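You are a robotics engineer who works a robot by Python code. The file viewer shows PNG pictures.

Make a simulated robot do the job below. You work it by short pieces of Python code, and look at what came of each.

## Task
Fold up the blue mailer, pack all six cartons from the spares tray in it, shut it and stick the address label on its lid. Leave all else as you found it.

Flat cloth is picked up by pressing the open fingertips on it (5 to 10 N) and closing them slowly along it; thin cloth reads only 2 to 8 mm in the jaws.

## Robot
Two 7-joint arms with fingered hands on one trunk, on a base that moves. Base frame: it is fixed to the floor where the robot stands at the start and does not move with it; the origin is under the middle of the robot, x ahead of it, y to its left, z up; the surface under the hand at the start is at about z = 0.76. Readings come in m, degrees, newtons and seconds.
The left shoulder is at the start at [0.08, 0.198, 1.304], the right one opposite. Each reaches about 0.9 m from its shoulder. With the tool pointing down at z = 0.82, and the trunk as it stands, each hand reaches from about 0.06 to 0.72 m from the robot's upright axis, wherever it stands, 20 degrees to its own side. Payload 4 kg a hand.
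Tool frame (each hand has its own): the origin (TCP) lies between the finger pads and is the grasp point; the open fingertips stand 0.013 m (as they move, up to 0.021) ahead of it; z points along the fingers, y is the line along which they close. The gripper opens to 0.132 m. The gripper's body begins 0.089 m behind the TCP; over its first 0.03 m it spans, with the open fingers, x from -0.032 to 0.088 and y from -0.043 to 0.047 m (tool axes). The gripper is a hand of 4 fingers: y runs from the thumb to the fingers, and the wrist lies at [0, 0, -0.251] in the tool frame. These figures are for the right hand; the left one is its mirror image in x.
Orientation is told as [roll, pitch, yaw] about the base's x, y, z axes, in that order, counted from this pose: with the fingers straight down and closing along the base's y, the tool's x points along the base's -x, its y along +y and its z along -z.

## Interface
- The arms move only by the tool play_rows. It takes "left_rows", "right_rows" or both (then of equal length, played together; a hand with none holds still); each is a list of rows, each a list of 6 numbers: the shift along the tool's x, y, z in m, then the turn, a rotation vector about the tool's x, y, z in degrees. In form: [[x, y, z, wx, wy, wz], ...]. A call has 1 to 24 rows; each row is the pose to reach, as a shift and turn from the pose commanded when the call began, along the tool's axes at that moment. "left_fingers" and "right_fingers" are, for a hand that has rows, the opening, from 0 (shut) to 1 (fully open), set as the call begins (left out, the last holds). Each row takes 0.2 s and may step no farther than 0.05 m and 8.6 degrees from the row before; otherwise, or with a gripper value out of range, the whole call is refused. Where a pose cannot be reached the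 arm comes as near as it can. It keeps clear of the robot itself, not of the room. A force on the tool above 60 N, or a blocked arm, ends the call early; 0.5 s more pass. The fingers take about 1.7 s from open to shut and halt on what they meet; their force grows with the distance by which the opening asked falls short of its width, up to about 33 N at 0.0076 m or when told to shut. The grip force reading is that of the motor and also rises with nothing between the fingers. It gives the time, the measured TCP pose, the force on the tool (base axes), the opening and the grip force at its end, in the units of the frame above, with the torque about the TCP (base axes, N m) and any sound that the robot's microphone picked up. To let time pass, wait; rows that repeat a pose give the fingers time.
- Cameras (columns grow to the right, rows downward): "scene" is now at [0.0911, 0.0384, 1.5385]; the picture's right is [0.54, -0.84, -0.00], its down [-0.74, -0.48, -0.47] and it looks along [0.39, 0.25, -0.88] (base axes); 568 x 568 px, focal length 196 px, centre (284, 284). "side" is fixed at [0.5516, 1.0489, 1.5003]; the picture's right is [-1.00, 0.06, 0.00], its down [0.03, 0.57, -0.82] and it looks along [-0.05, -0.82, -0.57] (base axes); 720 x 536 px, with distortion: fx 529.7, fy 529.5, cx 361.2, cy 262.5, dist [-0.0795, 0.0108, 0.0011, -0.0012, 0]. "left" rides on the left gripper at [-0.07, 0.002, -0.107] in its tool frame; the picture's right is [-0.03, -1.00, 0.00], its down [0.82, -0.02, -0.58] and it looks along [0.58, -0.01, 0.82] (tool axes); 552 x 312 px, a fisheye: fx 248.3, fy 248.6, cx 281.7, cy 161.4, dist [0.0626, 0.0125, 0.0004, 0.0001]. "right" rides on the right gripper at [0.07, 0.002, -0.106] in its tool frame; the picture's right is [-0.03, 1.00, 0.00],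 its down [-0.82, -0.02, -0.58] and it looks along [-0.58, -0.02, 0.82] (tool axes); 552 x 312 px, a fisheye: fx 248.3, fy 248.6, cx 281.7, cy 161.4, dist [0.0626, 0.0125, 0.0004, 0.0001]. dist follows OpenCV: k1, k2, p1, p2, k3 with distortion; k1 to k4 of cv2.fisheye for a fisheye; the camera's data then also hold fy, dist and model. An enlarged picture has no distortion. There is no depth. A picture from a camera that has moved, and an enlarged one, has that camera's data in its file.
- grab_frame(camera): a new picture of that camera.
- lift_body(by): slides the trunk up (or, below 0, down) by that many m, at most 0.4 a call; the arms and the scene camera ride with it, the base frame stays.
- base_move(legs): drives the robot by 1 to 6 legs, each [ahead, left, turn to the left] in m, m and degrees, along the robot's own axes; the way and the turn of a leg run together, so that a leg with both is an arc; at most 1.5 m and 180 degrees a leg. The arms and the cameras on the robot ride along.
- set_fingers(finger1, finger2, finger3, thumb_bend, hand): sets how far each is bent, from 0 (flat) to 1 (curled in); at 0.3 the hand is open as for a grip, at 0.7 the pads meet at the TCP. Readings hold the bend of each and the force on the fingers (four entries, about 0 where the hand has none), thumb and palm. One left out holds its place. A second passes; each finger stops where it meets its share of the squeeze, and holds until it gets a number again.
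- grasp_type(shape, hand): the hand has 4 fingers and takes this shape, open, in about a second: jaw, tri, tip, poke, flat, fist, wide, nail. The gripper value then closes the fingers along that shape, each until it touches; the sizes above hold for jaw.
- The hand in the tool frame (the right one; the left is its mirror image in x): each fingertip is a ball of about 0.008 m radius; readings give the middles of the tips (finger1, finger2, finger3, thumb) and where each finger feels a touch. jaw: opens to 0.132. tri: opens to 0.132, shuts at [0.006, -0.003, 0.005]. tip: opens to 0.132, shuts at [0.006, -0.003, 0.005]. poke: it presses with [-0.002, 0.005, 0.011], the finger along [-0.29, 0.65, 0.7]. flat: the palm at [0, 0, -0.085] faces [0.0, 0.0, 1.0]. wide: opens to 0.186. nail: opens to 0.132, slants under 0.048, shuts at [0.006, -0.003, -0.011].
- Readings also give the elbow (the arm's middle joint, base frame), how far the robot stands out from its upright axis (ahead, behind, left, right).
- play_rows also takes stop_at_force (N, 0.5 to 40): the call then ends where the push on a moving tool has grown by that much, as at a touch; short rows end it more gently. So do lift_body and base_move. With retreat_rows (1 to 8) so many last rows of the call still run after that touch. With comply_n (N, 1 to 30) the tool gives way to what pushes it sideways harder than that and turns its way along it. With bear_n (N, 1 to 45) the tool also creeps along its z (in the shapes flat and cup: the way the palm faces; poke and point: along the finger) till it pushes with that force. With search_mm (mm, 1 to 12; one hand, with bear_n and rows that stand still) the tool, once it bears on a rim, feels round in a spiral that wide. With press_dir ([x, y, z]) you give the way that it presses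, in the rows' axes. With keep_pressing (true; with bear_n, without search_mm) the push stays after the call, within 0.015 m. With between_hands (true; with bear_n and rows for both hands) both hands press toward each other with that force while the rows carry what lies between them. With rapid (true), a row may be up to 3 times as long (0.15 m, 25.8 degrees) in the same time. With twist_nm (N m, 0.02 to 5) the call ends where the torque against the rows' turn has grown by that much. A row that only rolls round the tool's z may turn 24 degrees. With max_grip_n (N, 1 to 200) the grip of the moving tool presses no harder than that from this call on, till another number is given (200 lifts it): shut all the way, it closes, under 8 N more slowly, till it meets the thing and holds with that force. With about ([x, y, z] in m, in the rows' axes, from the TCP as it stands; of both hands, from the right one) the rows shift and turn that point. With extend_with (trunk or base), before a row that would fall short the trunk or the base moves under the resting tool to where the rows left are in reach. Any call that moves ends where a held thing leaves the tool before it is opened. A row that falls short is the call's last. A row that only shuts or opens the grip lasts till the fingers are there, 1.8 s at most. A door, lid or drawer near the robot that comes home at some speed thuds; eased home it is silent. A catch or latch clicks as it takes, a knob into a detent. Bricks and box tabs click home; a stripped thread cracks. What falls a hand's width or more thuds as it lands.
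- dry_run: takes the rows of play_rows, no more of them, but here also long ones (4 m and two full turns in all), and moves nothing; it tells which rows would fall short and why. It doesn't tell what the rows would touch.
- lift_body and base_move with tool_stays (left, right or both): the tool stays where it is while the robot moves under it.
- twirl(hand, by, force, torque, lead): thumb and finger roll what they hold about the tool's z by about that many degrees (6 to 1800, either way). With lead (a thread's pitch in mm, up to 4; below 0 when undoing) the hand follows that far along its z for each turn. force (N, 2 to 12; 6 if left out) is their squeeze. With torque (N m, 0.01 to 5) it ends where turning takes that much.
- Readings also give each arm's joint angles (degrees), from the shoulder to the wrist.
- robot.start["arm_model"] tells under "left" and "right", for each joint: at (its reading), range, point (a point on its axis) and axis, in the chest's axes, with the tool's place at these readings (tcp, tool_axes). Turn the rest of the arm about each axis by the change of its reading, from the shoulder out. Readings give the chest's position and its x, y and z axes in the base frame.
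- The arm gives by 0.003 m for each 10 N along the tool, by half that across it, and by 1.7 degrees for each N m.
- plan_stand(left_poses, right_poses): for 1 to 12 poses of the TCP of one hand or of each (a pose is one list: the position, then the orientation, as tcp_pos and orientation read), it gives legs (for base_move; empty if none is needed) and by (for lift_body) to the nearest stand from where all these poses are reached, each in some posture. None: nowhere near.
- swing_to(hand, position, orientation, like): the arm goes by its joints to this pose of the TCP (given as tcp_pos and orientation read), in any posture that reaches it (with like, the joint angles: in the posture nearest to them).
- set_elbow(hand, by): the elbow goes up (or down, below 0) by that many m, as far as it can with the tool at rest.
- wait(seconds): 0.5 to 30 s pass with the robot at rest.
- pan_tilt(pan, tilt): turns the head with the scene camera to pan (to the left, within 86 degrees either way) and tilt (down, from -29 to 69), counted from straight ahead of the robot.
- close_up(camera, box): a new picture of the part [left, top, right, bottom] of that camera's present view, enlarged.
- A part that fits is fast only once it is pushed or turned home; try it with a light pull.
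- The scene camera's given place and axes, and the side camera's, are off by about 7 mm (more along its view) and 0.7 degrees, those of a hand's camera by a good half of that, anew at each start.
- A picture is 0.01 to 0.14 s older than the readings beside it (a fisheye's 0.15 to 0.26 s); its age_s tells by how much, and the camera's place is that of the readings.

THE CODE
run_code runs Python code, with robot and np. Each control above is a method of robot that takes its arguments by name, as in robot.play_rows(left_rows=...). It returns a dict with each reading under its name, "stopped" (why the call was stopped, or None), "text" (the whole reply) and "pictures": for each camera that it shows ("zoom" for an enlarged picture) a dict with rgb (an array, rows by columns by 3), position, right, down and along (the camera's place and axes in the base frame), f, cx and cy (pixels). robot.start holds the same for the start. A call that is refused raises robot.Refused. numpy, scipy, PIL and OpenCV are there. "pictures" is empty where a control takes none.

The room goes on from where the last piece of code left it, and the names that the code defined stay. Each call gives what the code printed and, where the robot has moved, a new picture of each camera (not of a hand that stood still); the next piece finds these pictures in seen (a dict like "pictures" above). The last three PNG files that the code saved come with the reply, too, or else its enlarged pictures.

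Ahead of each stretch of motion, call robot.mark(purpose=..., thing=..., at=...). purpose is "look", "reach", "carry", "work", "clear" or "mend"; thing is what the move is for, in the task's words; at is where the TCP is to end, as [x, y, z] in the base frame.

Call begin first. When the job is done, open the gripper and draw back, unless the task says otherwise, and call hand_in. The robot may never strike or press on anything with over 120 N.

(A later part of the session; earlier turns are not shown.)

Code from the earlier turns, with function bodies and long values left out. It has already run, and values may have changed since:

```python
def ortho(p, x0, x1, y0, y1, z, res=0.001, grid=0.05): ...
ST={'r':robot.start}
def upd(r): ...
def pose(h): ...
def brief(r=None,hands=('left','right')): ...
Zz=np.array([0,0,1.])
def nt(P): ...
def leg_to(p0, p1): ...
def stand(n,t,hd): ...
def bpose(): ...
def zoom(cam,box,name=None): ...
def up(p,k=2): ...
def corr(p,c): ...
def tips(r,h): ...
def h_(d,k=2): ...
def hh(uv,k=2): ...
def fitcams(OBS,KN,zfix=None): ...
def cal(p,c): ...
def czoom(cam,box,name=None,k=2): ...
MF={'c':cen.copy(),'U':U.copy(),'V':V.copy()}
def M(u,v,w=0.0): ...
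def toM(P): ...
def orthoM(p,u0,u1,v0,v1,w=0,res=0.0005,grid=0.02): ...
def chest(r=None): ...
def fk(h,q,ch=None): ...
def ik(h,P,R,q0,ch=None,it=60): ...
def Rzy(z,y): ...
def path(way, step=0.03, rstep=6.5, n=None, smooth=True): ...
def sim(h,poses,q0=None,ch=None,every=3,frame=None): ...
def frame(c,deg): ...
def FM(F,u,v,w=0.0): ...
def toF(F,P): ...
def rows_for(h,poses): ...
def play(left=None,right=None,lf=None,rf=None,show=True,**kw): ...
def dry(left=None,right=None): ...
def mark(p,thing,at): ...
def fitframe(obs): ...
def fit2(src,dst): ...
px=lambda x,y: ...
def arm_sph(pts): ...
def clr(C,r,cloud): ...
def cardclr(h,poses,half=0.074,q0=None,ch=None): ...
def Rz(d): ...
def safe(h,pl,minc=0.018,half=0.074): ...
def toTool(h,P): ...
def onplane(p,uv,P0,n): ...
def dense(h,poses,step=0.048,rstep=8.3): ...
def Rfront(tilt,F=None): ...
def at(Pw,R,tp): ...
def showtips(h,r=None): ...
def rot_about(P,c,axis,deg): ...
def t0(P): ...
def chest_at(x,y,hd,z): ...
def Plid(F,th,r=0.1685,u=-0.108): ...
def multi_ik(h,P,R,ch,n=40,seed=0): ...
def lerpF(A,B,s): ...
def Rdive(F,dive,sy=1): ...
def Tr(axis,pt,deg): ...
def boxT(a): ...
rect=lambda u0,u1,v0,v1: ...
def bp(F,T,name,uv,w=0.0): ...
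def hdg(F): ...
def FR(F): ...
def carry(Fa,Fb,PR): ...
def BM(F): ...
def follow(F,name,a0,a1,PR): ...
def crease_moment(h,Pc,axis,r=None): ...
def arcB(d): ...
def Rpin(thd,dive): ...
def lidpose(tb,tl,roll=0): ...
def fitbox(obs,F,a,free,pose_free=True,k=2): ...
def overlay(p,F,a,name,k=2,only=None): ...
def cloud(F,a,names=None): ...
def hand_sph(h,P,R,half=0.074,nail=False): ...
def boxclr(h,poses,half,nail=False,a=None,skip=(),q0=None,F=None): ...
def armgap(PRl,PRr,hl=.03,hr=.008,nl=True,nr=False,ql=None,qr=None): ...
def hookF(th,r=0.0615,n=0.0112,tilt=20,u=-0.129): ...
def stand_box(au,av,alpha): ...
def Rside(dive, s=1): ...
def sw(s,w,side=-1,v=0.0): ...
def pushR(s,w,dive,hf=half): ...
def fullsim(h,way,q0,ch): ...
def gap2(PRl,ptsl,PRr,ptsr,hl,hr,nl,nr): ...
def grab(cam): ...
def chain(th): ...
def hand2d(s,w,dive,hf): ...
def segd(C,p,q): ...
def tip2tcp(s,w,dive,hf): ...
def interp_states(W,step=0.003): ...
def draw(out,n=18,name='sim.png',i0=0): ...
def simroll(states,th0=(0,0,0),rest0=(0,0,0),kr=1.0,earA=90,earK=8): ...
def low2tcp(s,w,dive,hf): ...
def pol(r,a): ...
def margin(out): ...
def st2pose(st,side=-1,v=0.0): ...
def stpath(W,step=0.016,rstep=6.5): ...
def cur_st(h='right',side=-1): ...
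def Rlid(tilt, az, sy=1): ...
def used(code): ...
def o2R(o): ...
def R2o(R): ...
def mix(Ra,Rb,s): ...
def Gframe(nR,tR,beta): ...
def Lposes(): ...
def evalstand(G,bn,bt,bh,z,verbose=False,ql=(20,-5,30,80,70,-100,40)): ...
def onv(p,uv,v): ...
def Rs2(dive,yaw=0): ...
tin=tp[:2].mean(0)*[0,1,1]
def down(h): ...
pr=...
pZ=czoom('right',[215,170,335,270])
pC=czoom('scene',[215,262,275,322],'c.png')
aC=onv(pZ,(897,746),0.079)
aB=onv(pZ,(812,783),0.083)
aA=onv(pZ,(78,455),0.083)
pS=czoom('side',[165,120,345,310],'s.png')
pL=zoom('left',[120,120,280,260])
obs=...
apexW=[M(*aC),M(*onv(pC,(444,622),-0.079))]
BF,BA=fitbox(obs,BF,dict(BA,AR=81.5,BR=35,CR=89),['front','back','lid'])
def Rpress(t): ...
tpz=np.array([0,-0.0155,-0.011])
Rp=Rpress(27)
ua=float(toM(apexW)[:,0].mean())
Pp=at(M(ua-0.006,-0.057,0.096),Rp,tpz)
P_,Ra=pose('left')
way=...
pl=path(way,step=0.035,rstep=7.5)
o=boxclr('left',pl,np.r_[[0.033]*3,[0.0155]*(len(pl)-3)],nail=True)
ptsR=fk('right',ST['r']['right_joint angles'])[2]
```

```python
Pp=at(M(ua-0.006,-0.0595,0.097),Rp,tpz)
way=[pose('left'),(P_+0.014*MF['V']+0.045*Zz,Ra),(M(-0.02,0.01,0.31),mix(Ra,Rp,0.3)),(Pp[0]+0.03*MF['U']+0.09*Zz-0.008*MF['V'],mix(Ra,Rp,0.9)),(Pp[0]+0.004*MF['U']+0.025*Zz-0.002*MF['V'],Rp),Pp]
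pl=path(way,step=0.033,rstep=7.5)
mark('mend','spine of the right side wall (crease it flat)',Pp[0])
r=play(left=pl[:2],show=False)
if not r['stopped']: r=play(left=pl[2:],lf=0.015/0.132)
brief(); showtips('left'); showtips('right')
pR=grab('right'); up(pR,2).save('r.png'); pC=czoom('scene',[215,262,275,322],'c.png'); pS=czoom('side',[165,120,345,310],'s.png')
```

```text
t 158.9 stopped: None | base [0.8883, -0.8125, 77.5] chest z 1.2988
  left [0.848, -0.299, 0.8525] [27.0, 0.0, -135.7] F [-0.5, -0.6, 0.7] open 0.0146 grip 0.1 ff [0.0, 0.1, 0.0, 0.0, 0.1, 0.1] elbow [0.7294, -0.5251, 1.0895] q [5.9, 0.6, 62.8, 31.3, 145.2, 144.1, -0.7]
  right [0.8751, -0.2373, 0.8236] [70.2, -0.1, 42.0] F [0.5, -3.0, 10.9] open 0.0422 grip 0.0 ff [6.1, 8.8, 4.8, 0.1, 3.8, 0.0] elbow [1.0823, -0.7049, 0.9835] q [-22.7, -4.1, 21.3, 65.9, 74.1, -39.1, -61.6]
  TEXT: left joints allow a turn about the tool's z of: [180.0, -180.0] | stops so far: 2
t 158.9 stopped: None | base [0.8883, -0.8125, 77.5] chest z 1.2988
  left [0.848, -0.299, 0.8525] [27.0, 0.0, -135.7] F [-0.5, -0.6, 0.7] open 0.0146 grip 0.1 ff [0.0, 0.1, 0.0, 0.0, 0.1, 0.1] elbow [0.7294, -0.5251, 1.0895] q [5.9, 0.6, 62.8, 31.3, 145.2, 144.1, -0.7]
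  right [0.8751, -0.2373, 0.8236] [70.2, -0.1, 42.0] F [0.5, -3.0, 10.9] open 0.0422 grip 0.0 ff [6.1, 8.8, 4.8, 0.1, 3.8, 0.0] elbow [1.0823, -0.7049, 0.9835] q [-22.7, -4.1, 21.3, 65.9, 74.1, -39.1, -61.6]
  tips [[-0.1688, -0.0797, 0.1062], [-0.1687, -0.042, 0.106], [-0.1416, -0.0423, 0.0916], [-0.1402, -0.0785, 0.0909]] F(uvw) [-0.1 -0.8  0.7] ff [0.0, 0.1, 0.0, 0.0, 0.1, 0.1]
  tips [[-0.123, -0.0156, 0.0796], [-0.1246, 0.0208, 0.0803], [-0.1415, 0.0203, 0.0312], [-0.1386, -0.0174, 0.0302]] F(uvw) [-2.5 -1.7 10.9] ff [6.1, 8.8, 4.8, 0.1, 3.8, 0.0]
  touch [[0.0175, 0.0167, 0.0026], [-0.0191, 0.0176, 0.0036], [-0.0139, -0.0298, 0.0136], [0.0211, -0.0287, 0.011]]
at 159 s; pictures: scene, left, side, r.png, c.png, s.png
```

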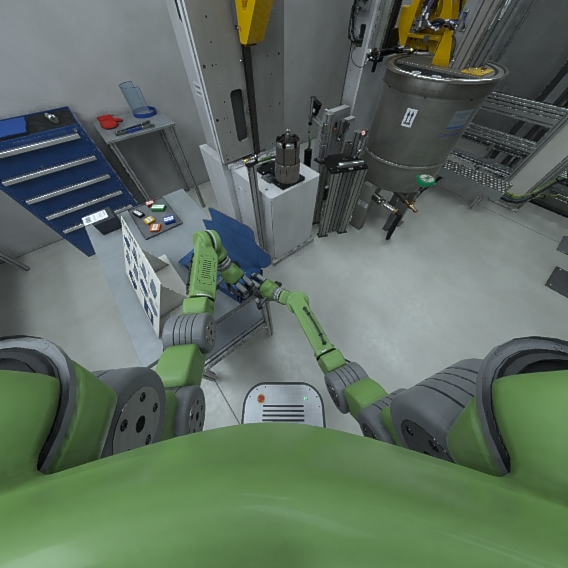

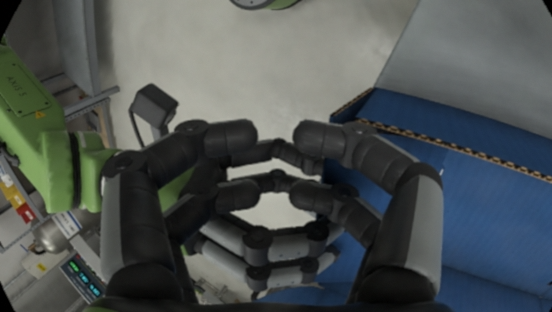

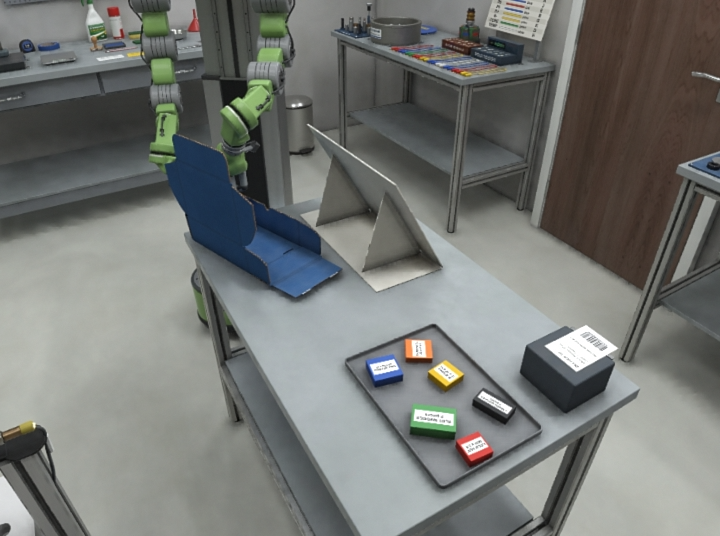

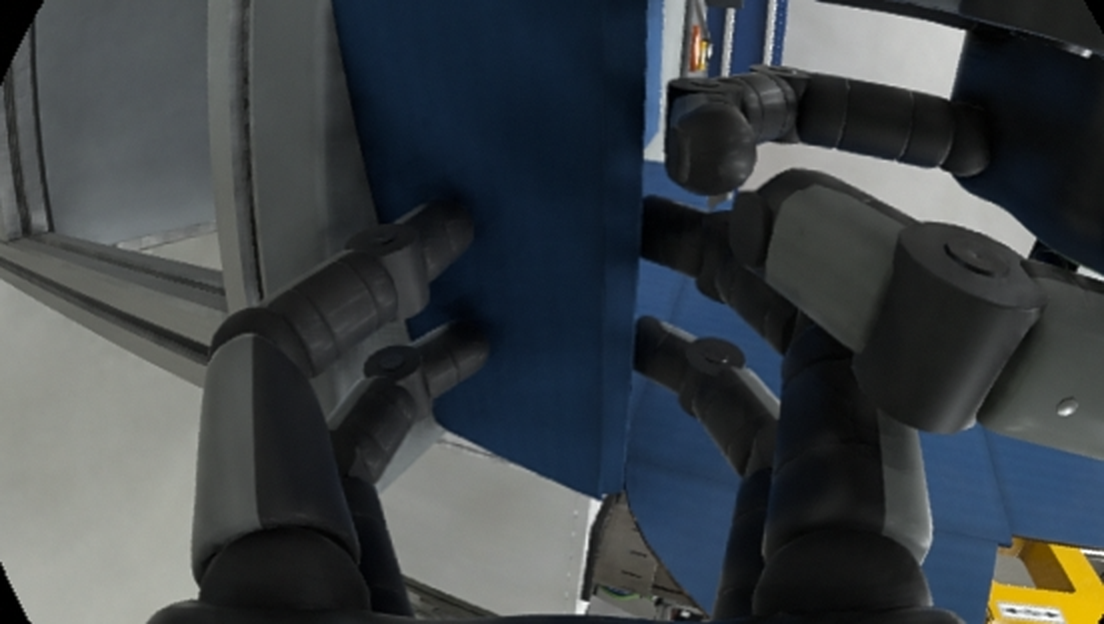

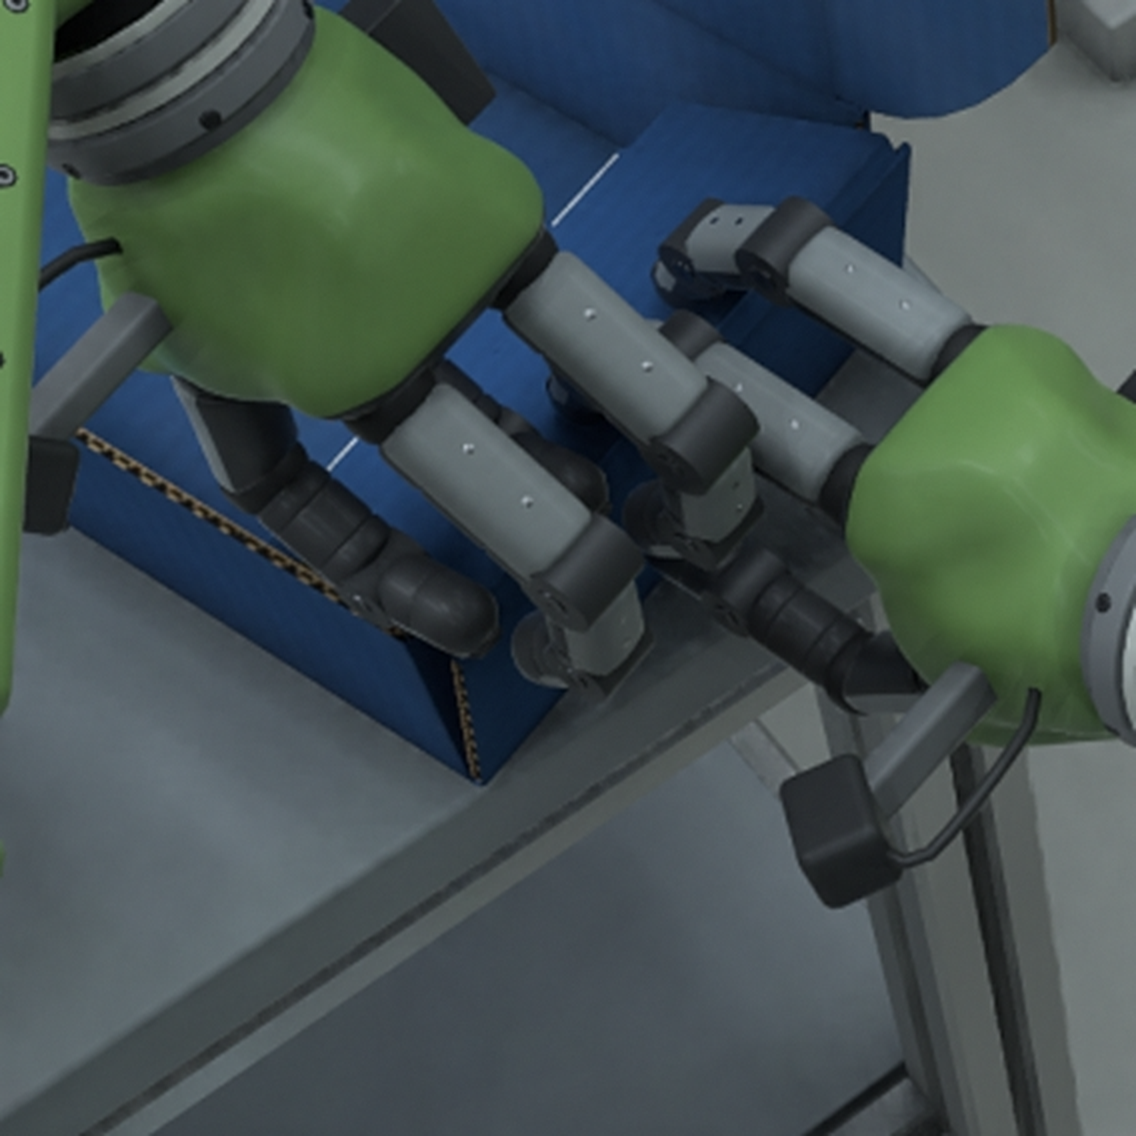

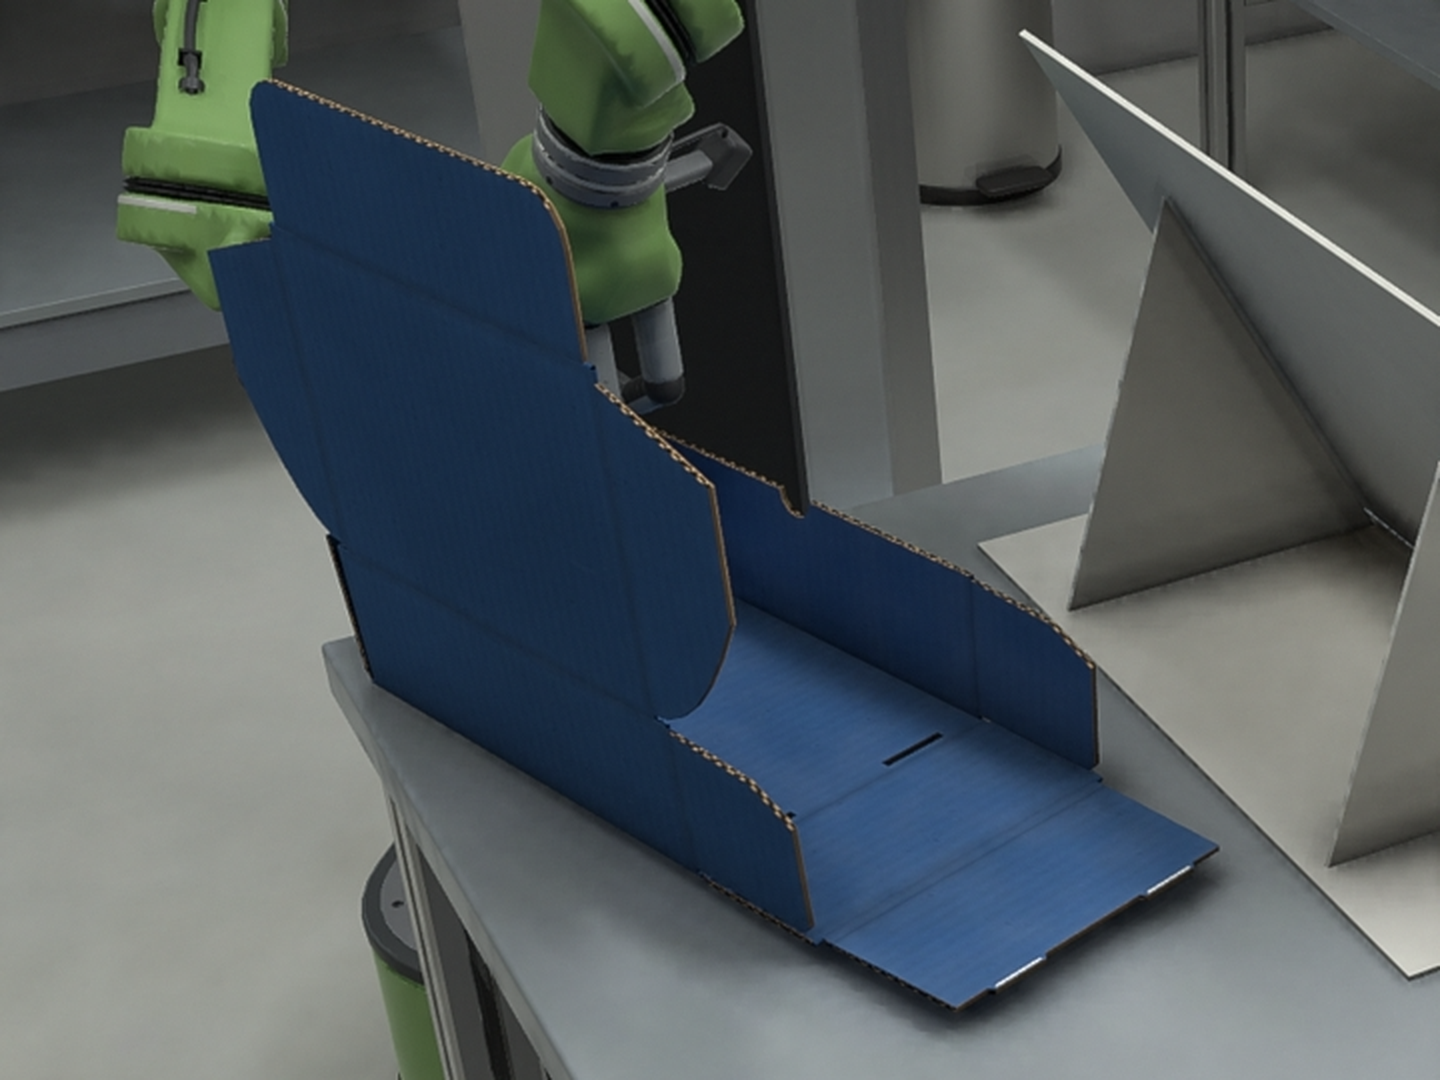

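```python
P_,R_=pose('left')
pl=[(P_+du*MF['U']-dz*Zz,R_) for du,dz in zip([0,0.0005,0.0015,0.003,0.004,0.0045,0.0045],[0.002,0.003,0.004,0.005,0.005,0.005,0.005])]
mark('mend','spine of the right side wall (crease it flat)',pl[-1][0])
r=play(left=pl,bear_n=32,press_dir=down('left')); showtips('left'); showtips('right')
pZ=czoom('right',[215,170,335,270]); up(pZ,2).save('z0.png'); pC=czoom('scene',[215,262,275,322],'c.png'); up(grab('right'),2).save('r.png')
```

```text
t 160.8 stopped: None | base [0.8883, -0.8125, 77.5] chest z 1.2983
  left [0.8466, -0.2944, 0.8414] [25.6, 0.6, -135.3] F [-0.8, -5.2, 32.1] open 0.0147 grip 0.0 ff [0.0, 0.1, 12.2, 0.1, 18.1, 0.0] elbow [0.7323, -0.52, 1.0813] q [6.1, 2.1, 59.0, 33.0, 147.3, 140.2, 1.5]
  right [0.8765, -0.2378, 0.8253] [70.4, -0.1, 41.7] F [3.9, 0.6, 7.2] open 0.0412 grip 0.0 ff [4.0, 7.1, 3.6, 0.1, 2.5, 0.0] elbow [1.086, -0.7052, 0.9797] q [-22.6, -3.8, 20.9, 65.7, 74.6, -38.8, -62.2]
  TEXT: left joints allow a turn about the tool's z of: [180.0, -180.0] | stops so far: 2
  tips [[-0.1651, -0.0776, 0.0947], [-0.1647, -0.0399, 0.0949], [-0.139, -0.0406, 0.0845], [-0.1379, -0.0771, 0.0852]] F(uvw) [-3.2 -4.2 32.1] ff [0.0, 0.1, 12.2, 0.1, 18.1, 0.0]
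  touch [None, None, [0.018, -0.018, -0.0067], [-0.0172, -0.0174, -0.0071]]
  tips [[-0.1242, -0.0154, 0.081], [-0.1249, 0.0215, 0.0805], [-0.1428, 0.0209, 0.0329], [-0.1398, -0.0167, 0.0318]] F(uvw) [-2.3  3.2  7.2] ff [4.0, 7.1, 3.6, 0.1, 2.5, 0.0]
  touch [[0.0182, 0.0152, 0.0041], [-0.0188, 0.0166, 0.0048], [-0.0138, -0.0289, 0.0132], [0.0196, -0.0256, 0.0098]]
at 162 s; pictures: scene, left, side, z0.png, c.png, r.png
```

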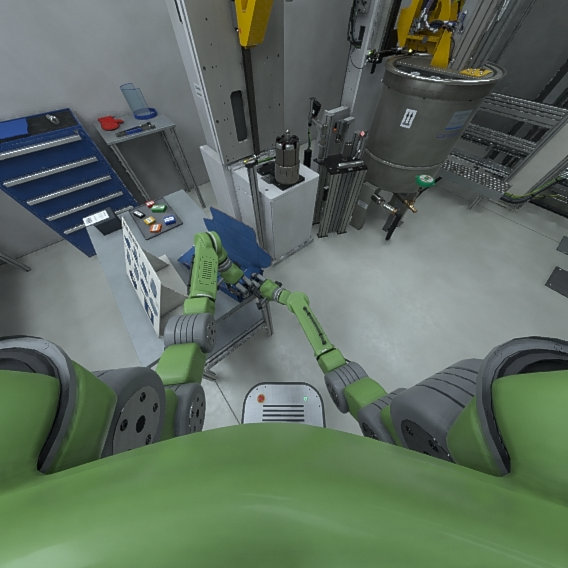

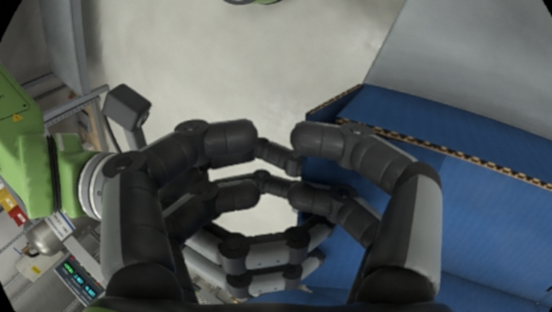

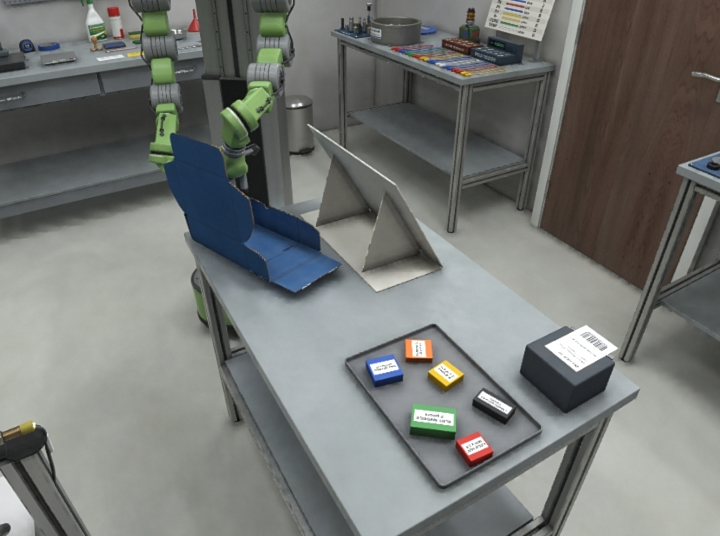

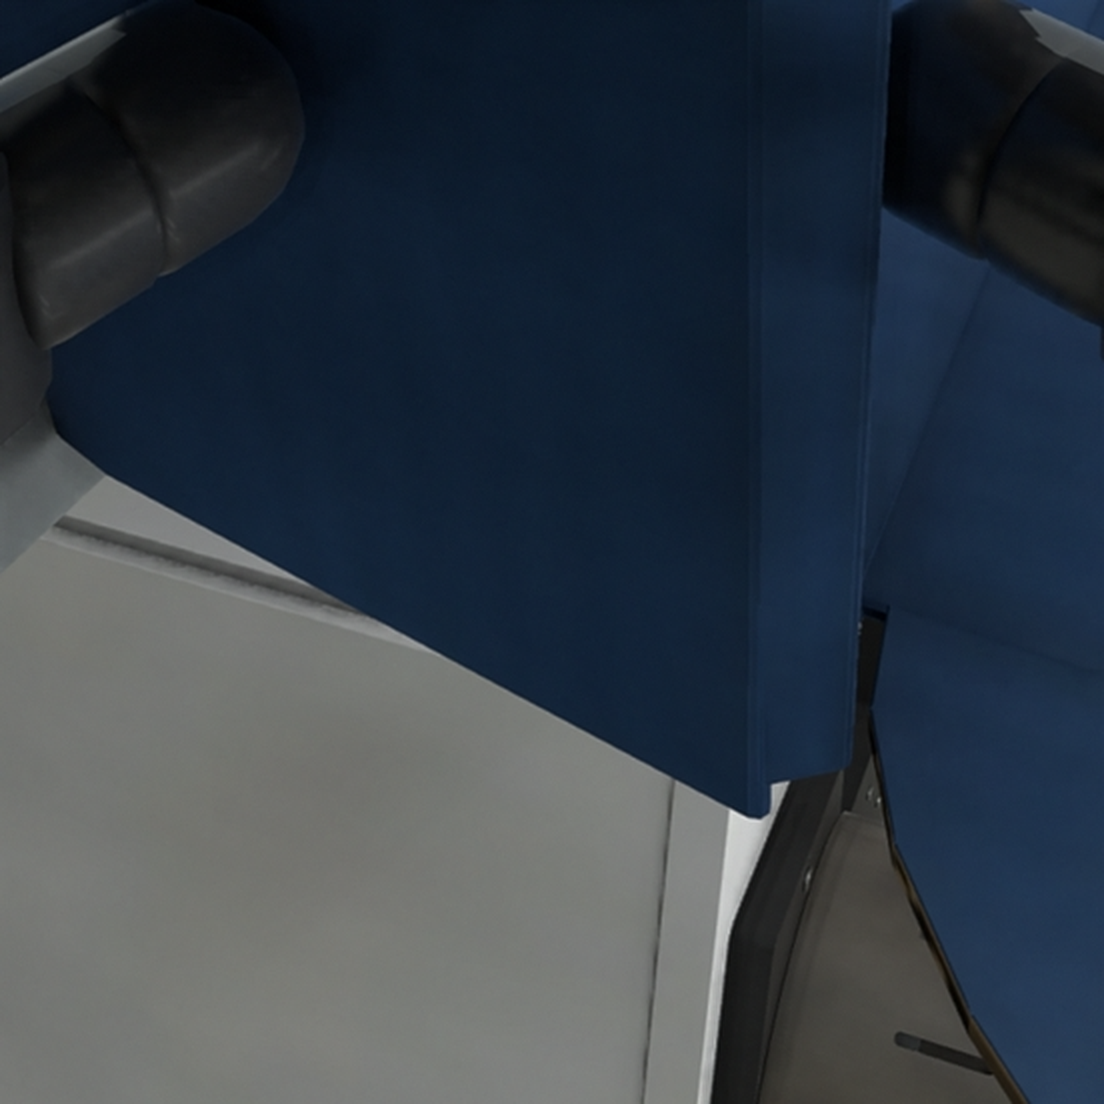

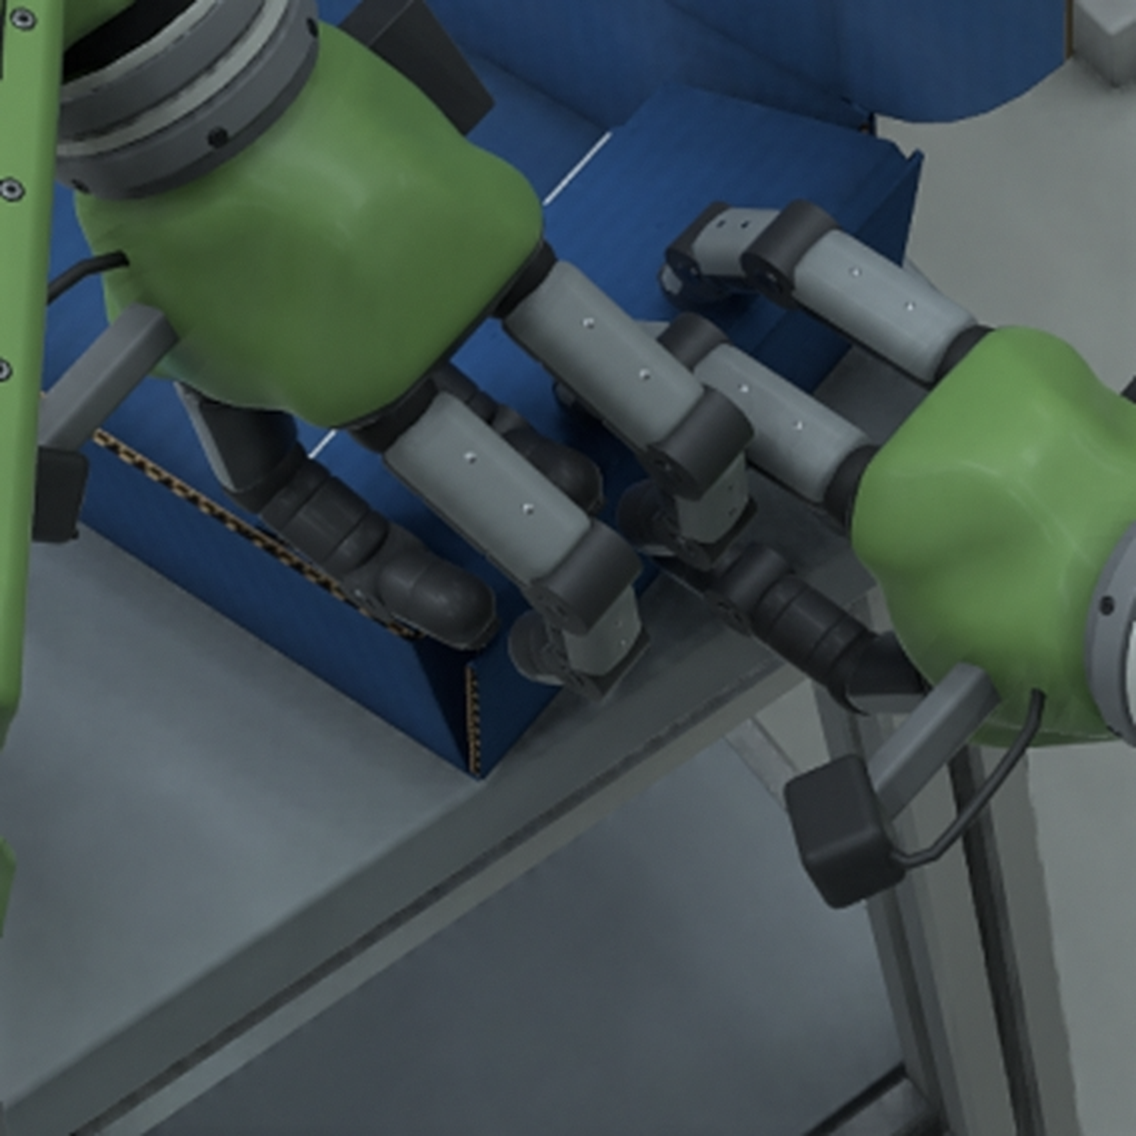

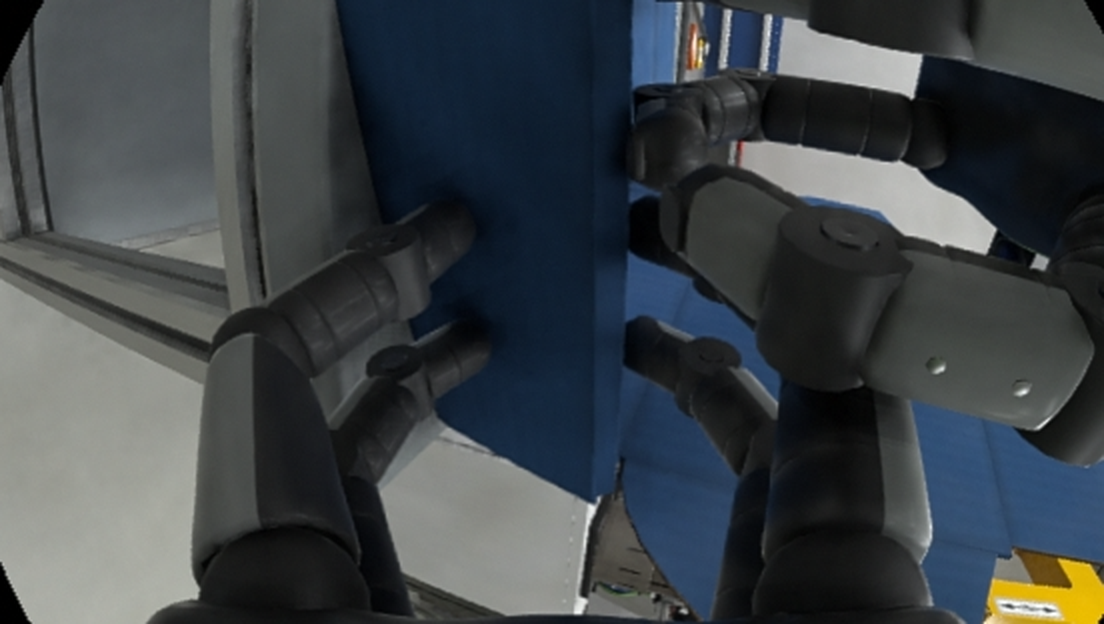

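```python
aC=onv(pZ,(837,759),0.079); aB=onv(pZ,(756,803),0.083); aA=onv(pZ,(68,424),0.083); print('C',aC.round(4),'B',aB.round(4),'A',aA.round(4))
tb=onv(pC,(577,167),0.0431); print('tab',tb.round(4))
el=lambda a,b: np.degrees(np.arctan2(b[2]-a[2],b[0]-a[0])); print('wall',el(aA,aB),'spine',el(aB,aC),'panel',el(aC,tb))
pZ3=czoom('right',[280,225,320,265]); up(pZ3,2).save('z.png')
pL=zoom('left',[270,70,400,200]); up(pL,2).save('l.png'); pS=czoom('side',[165,120,345,310],'s.png')
```

```text
C [-0.1399  0.079   0.0786] B [-0.1432  0.083   0.073 ] A [-0.1258  0.083  -0.0002]
tab [-0.0671  0.0431  0.0573]
wall 103.34379032519243 spine 59.795759699319554 panel -16.329723203570204
at 162 s; pictures: z.png, l.png, s.png
```

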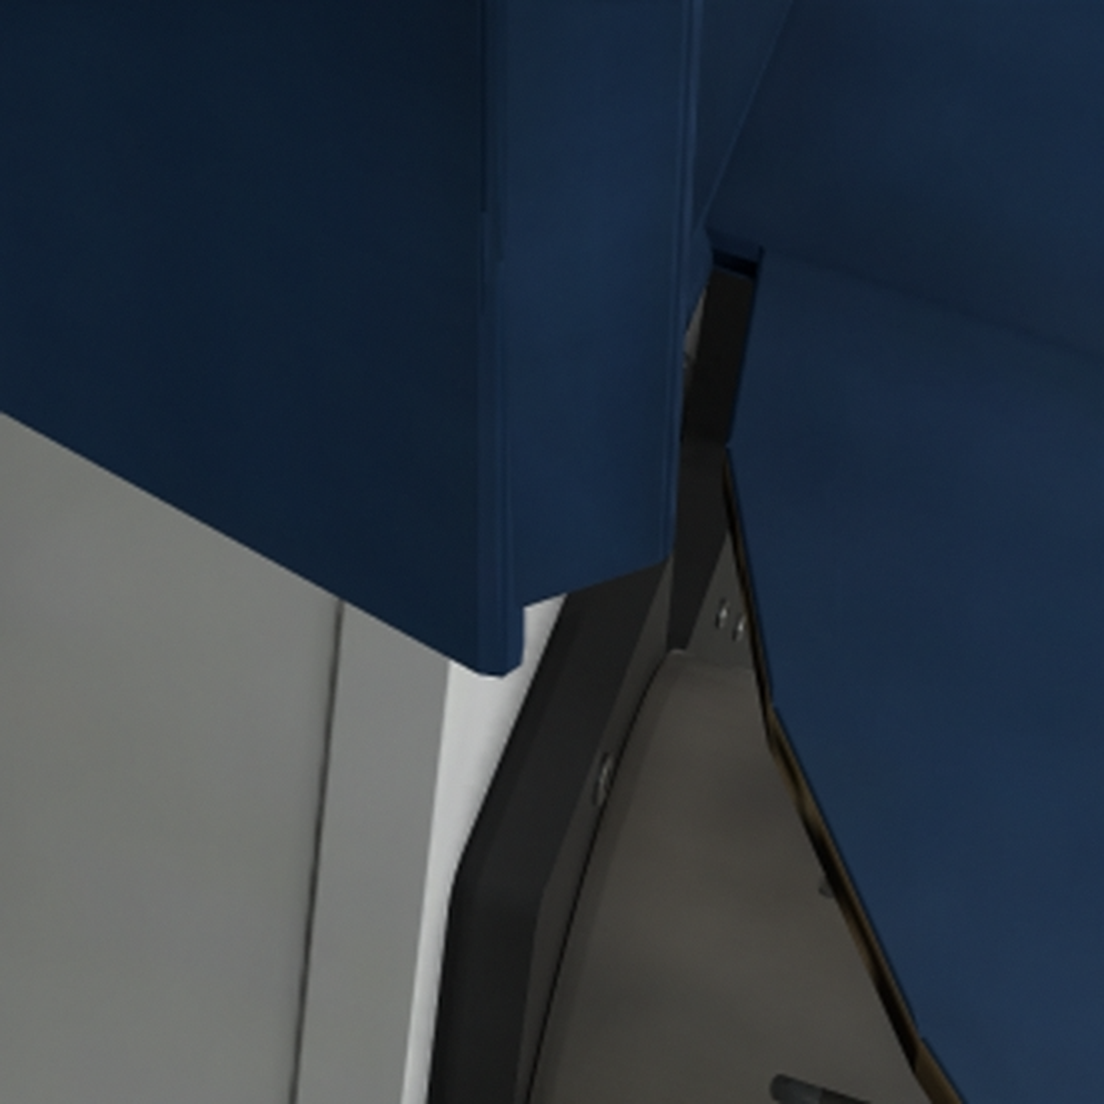

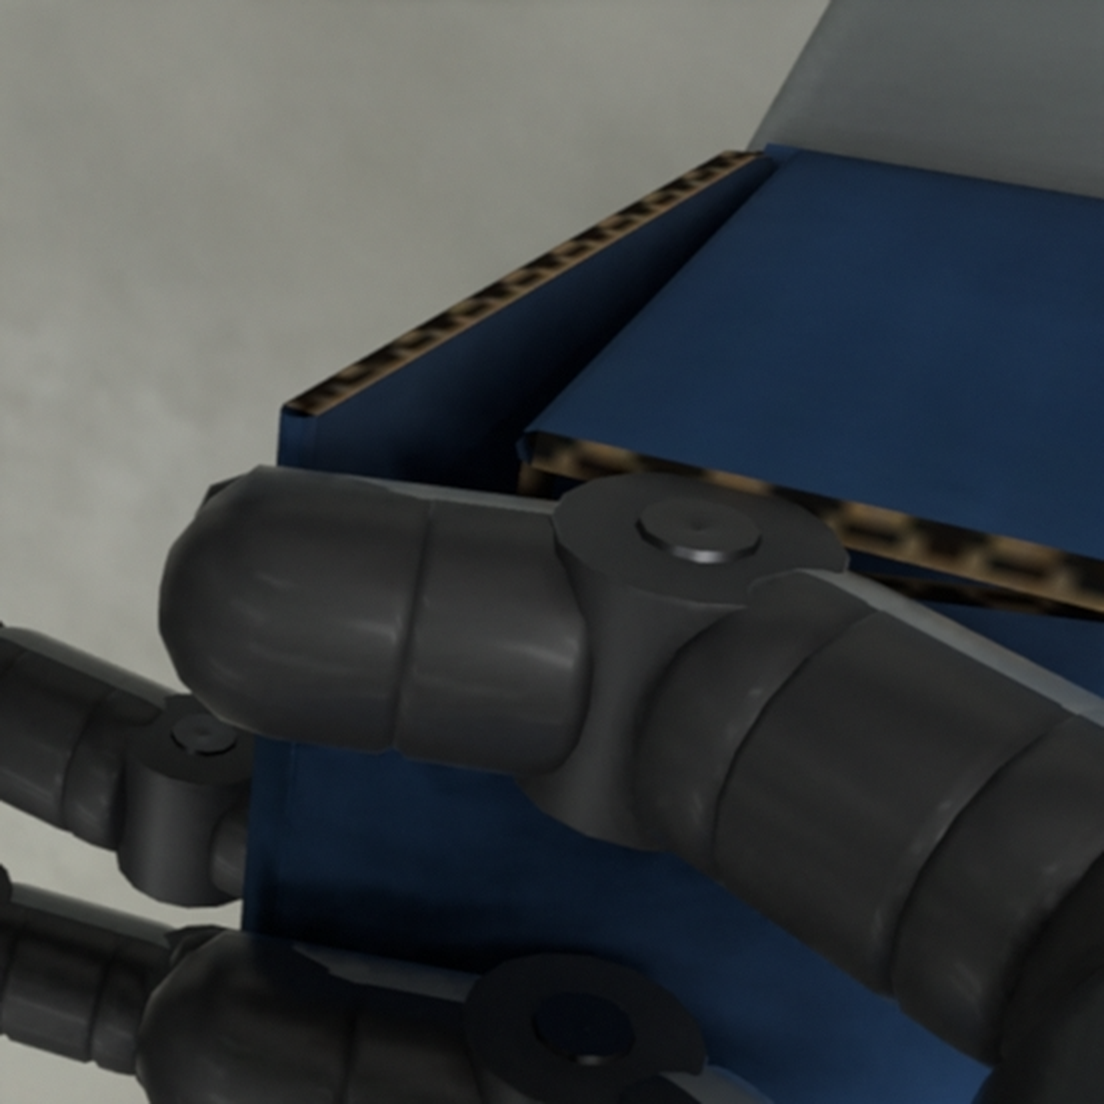

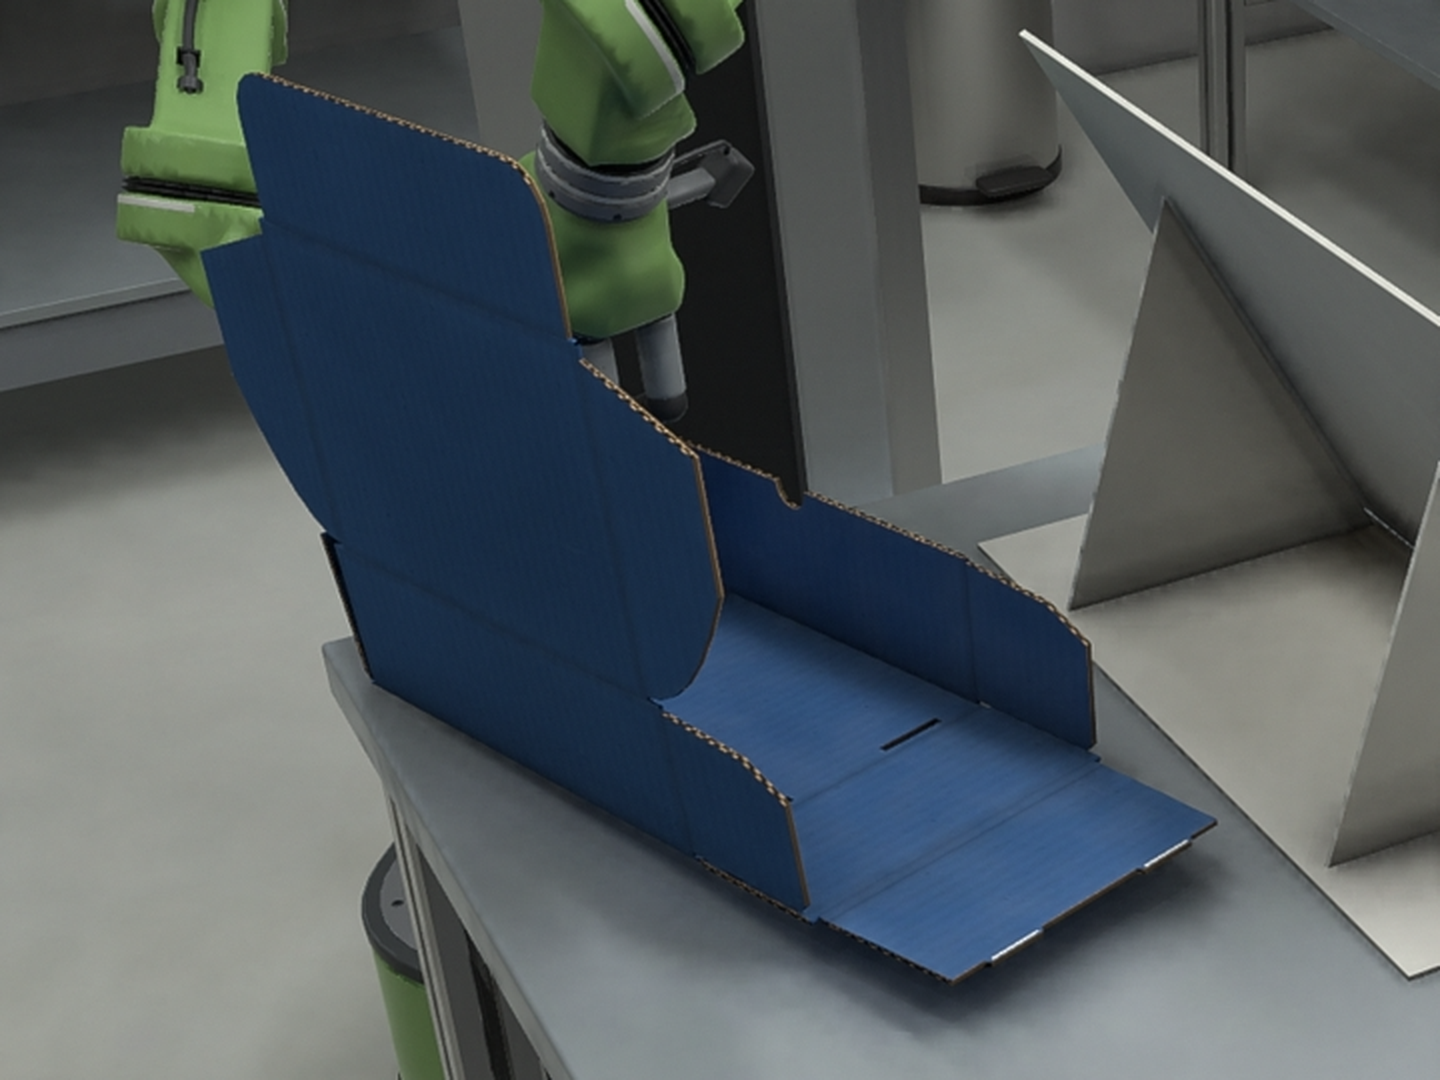

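```python
P_,R_=pose('right')
mark('mend','spine of the right side wall (crease it flat)',P_+0.013*Zz)
r=play(right=path([pose('right'),(P_+0.013*Zz-0.003*MF['U'],R_)],n=2),rf=0.26); showtips('right'); showtips('left')
P_,R_=pose('left')
pl=[(P_+du*MF['U'],R_) for du in [0.0005,0.0015,0.003,0.0045,0.006,0.006]]
r=play(left=pl,bear_n=42,press_dir=down('left')); showtips('left'); showtips('right')
pZ=czoom('right',[215,170,335,270]); up(pZ,2).save('z0.png'); pC=czoom('scene',[215,262,275,322],'c.png'); pL=zoom('left',[270,70,400,200]); up(pL,2).save('l.png')
```

```text
t 163.5 stopped: None | base [0.8883, -0.8125, 77.5] chest z 1.2982
  left [0.8471, -0.2921, 0.8461] [25.5, 0.7, -135.4] F [0.0, -4.3, 36.8] open 0.0166 grip 0.0 ff [0.1, 0.0, 16.1, 0.1, 22.2, 0.1] elbow [0.7314, -0.518, 1.086] q [6.0, 2.2, 59.4, 32.9, 146.9, 140.6, 1.3]
  right [0.8772, -0.2386, 0.83] [70.2, 0.2, 41.9] F [0.8, 0.2, 0.1] open 0.0483 grip 0.0 ff [0.0, 0.0, 0.0, 0.0, 1.0, 0.0] elbow [1.0842, -0.7054, 0.9824] q [-22.5, -4.6, 22.1, 66.5, 73.4, -40.0, -59.9]
  TEXT: right joints allow a turn about the tool's z of: [270.0, -110.0] | stops so far: 2
  tips [[-0.1207, -0.0155, 0.094], [-0.1221, 0.0212, 0.0954], [-0.1438, 0.0201, 0.0348], [-0.1421, -0.0163, 0.035]] F(uvw) [-0.4  0.7  0.1] ff [0.0, 0.0, 0.0, 0.0, 1.0, 0.0]
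  touch [None, None, None, [0.0181, -0.0284, 0.011]]
  tips [[-0.1638, -0.0757, 0.0994], [-0.1635, -0.038, 0.0996], [-0.135, -0.0391, 0.0846], [-0.135, -0.0754, 0.0849]] F(uvw) [-3.1 -3.  36.8] ff [0.1, 0.0, 16.1, 0.1, 22.2, 0.1]
  touch [None, None, [0.0171, -0.0194, -0.0035], [-0.0189, -0.0198, -0.0037]]
t 165.2 stopped: None | base [0.8882, -0.8125, 77.5] chest z 1.2991
  left [0.8388, -0.2847, 0.835] [24.8, 0.8, -135.1] F [-3.8, 0.4, 37.1] open 0.0099 grip 1.2 ff [0.1, 0.1, 18.1, 0.0, 20.1, 0.0] elbow [0.7287, -0.5162, 1.0853] q [6.7, 4.0, 56.6, 32.7, 147.9, 138.2, 2.0]
  right [0.8758, -0.2359, 0.8296] [70.2, 0.1, 41.9] F [1.1, -0.2, 0.0] open 0.0485 grip 0.0 ff [0.0, 0.0, 0.1, 0.0, 0.6, 0.0] elbow [1.083, -0.7072, 0.9846] q [-22.4, -4.4, 22.0, 66.4, 73.5, -40.0, -60.1]
  TEXT: left joints allow a turn about the tool's z of: [180.0, -180.0] | stops so far: 2
  tips [[-0.1508, -0.0755, 0.0871], [-0.1506, -0.0398, 0.0881], [-0.1314, -0.039, 0.0854], [-0.1308, -0.0755, 0.0866]] F(uvw) [ 2.9 -2.4 37.1] ff [0.1, 0.1, 18.1, 0.0, 20.1, 0.0]
  touch [None, None, [0.0182, -0.027, -0.0111], [-0.0236, -0.0285, -0.0152]]
  tips [[-0.1178, -0.0147, 0.0935], [-0.1192, 0.0221, 0.0951], [-0.1409, 0.0211, 0.0344], [-0.1392, -0.0154, 0.0346]] F(uvw) [-0.9  0.6  0. ] ff [0.0, 0.0, 0.1, 0.0, 0.6, 0.0]
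  touch [None, None, None, [0.0178, -0.029, 0.0119]]
at 165 s; pictures: scene, right, left, side, z0.png, c.png, l.png
```

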